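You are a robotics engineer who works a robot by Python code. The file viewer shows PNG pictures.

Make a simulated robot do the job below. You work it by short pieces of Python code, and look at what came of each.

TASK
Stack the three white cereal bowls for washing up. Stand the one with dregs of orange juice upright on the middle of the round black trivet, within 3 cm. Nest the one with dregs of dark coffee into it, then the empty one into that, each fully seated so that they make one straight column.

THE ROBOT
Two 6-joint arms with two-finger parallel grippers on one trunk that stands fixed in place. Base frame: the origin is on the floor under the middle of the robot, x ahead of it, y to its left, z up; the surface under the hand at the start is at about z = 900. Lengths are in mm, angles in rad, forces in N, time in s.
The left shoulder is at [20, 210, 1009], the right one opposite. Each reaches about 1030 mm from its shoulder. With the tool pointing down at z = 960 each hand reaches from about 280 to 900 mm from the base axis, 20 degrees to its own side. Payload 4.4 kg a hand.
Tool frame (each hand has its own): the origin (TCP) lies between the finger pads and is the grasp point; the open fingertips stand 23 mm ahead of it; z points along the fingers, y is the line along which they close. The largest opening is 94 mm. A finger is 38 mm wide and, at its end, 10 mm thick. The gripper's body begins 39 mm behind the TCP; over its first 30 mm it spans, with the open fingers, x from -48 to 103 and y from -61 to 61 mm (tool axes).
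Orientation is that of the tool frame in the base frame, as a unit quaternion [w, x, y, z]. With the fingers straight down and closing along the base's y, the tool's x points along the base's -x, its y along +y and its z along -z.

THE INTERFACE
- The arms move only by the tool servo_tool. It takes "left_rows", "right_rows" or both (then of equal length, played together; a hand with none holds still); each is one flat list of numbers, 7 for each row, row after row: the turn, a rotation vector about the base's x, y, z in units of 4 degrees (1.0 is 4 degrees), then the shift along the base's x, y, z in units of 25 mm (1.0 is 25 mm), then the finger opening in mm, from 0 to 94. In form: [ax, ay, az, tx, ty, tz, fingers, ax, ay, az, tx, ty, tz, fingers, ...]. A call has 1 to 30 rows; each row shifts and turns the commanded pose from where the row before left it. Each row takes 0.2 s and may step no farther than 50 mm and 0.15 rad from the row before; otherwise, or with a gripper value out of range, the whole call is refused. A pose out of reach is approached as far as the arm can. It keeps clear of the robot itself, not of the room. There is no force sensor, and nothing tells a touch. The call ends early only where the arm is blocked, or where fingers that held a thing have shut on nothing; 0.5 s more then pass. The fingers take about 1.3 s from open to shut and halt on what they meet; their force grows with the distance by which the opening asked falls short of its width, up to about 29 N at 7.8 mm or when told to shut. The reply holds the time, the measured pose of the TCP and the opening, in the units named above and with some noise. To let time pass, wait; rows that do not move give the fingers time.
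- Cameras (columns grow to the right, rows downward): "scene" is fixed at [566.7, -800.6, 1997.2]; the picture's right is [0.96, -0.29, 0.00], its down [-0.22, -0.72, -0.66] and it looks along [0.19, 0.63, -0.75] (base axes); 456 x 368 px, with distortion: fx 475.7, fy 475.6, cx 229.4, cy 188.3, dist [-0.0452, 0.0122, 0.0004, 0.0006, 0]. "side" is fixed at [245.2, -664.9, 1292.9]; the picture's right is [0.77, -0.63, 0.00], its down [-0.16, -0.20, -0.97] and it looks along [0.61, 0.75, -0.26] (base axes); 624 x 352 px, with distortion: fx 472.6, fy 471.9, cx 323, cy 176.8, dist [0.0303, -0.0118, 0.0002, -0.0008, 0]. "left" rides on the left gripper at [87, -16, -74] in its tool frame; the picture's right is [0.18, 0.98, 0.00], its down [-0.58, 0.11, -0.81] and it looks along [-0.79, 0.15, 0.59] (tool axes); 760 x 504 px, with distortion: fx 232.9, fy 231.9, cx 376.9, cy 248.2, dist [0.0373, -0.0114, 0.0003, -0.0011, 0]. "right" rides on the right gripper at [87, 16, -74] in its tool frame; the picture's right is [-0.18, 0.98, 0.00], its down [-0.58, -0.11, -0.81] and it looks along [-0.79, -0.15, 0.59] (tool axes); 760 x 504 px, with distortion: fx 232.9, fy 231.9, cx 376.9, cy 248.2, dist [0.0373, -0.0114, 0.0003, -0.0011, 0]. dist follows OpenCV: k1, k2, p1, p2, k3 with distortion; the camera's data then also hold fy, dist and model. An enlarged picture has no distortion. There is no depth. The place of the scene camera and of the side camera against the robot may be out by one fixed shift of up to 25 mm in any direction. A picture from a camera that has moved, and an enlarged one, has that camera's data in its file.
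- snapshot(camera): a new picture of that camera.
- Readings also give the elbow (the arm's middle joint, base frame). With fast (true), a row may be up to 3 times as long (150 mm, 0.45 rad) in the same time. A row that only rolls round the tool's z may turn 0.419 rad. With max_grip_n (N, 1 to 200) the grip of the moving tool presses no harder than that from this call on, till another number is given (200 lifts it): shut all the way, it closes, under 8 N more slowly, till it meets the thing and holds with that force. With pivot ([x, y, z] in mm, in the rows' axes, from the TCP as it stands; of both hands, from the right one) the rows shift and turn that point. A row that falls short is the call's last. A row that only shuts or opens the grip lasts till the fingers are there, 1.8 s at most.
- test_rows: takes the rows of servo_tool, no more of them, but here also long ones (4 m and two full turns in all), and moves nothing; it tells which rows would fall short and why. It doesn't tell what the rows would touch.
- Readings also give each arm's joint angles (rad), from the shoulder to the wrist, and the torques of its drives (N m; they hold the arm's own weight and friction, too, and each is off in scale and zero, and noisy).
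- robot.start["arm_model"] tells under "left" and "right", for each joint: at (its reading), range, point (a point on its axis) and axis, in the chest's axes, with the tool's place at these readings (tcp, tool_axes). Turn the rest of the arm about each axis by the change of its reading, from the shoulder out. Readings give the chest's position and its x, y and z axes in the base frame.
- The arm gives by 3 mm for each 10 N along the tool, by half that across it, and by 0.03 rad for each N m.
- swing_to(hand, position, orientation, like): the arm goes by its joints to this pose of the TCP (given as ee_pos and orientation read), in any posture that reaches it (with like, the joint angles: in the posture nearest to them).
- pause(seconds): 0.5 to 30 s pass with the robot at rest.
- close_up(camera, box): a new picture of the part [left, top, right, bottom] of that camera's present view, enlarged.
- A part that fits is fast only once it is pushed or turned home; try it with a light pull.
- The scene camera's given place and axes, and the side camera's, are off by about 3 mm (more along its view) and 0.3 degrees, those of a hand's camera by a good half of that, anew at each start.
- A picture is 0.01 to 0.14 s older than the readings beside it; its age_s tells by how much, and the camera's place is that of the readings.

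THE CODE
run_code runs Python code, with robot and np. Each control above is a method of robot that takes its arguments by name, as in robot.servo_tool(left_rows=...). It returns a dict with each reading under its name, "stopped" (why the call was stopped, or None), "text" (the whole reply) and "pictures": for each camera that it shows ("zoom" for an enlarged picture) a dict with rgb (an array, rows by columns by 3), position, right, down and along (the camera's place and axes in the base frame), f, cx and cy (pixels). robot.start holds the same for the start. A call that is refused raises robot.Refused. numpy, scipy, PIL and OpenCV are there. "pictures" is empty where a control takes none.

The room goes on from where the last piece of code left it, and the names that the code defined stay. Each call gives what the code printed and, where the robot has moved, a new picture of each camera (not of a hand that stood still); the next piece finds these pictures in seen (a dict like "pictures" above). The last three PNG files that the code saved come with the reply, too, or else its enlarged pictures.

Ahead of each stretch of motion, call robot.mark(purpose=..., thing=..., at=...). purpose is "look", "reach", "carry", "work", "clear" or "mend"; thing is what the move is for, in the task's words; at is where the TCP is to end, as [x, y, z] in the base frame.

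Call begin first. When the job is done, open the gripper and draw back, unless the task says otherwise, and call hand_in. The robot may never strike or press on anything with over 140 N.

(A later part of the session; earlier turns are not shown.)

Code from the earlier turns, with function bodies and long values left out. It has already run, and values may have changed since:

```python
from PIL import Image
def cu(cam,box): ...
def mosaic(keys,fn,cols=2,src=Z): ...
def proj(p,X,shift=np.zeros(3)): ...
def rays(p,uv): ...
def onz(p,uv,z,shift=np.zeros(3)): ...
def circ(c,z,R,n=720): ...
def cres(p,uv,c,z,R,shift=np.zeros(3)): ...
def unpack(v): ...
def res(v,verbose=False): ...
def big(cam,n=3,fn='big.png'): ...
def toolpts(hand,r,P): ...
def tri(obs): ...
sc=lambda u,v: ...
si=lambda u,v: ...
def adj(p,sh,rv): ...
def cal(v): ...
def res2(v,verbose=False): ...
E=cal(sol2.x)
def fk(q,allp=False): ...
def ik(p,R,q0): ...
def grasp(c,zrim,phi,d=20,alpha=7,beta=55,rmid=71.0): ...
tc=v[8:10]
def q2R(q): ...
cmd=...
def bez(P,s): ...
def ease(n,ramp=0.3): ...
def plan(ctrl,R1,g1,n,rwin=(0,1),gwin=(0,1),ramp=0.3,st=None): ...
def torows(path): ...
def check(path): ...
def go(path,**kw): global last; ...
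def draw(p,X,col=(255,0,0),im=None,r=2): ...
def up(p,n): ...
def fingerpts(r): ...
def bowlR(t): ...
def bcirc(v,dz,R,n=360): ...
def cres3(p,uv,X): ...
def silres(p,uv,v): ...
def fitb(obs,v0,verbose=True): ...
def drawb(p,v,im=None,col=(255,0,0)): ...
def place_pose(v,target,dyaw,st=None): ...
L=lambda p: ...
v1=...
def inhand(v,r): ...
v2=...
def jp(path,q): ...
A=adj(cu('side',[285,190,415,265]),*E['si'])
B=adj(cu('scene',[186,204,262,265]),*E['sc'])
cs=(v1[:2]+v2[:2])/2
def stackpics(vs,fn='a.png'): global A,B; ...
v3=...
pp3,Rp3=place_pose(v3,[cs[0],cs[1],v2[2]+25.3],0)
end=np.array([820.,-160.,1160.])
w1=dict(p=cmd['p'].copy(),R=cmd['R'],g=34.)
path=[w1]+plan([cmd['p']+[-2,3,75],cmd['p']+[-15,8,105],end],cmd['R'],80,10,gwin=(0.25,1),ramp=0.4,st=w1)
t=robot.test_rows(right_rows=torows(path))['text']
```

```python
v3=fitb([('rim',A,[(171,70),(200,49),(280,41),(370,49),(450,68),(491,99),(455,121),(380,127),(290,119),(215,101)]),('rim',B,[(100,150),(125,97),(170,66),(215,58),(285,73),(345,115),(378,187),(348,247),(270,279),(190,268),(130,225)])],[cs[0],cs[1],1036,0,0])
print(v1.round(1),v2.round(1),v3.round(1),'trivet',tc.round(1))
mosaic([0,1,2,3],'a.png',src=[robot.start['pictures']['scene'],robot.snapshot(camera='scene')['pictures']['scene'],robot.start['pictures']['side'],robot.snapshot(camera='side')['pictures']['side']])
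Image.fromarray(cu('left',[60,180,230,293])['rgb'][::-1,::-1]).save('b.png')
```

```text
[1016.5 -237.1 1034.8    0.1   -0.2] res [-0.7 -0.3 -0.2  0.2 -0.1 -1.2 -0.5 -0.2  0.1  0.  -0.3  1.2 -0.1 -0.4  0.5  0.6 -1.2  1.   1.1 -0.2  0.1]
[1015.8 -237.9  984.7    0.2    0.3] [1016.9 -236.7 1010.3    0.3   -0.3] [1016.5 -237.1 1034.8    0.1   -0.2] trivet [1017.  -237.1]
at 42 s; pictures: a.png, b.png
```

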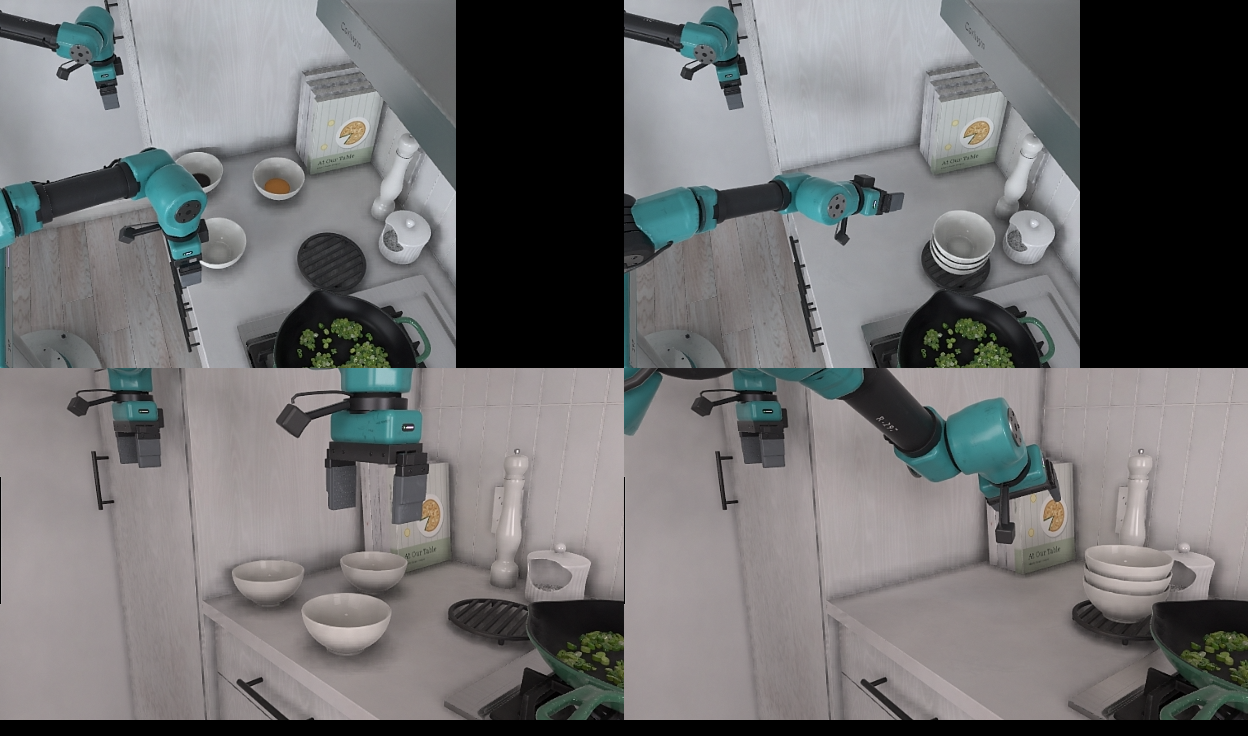

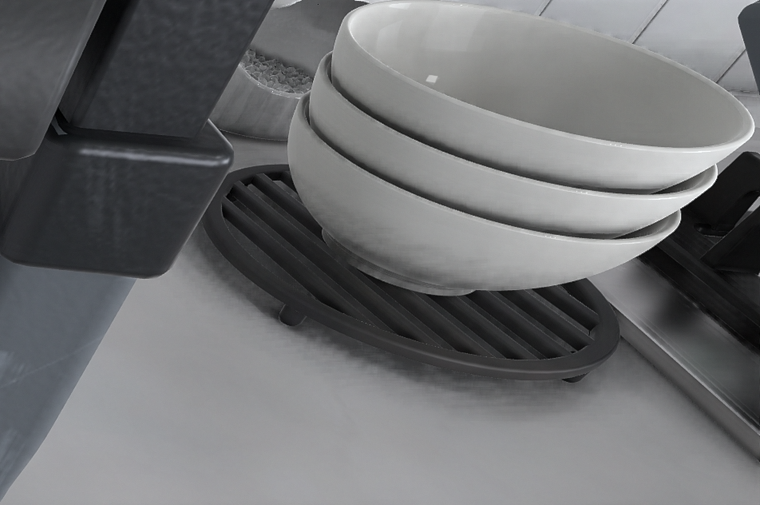

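Request:
hand_in()

```text
Handed in.
```

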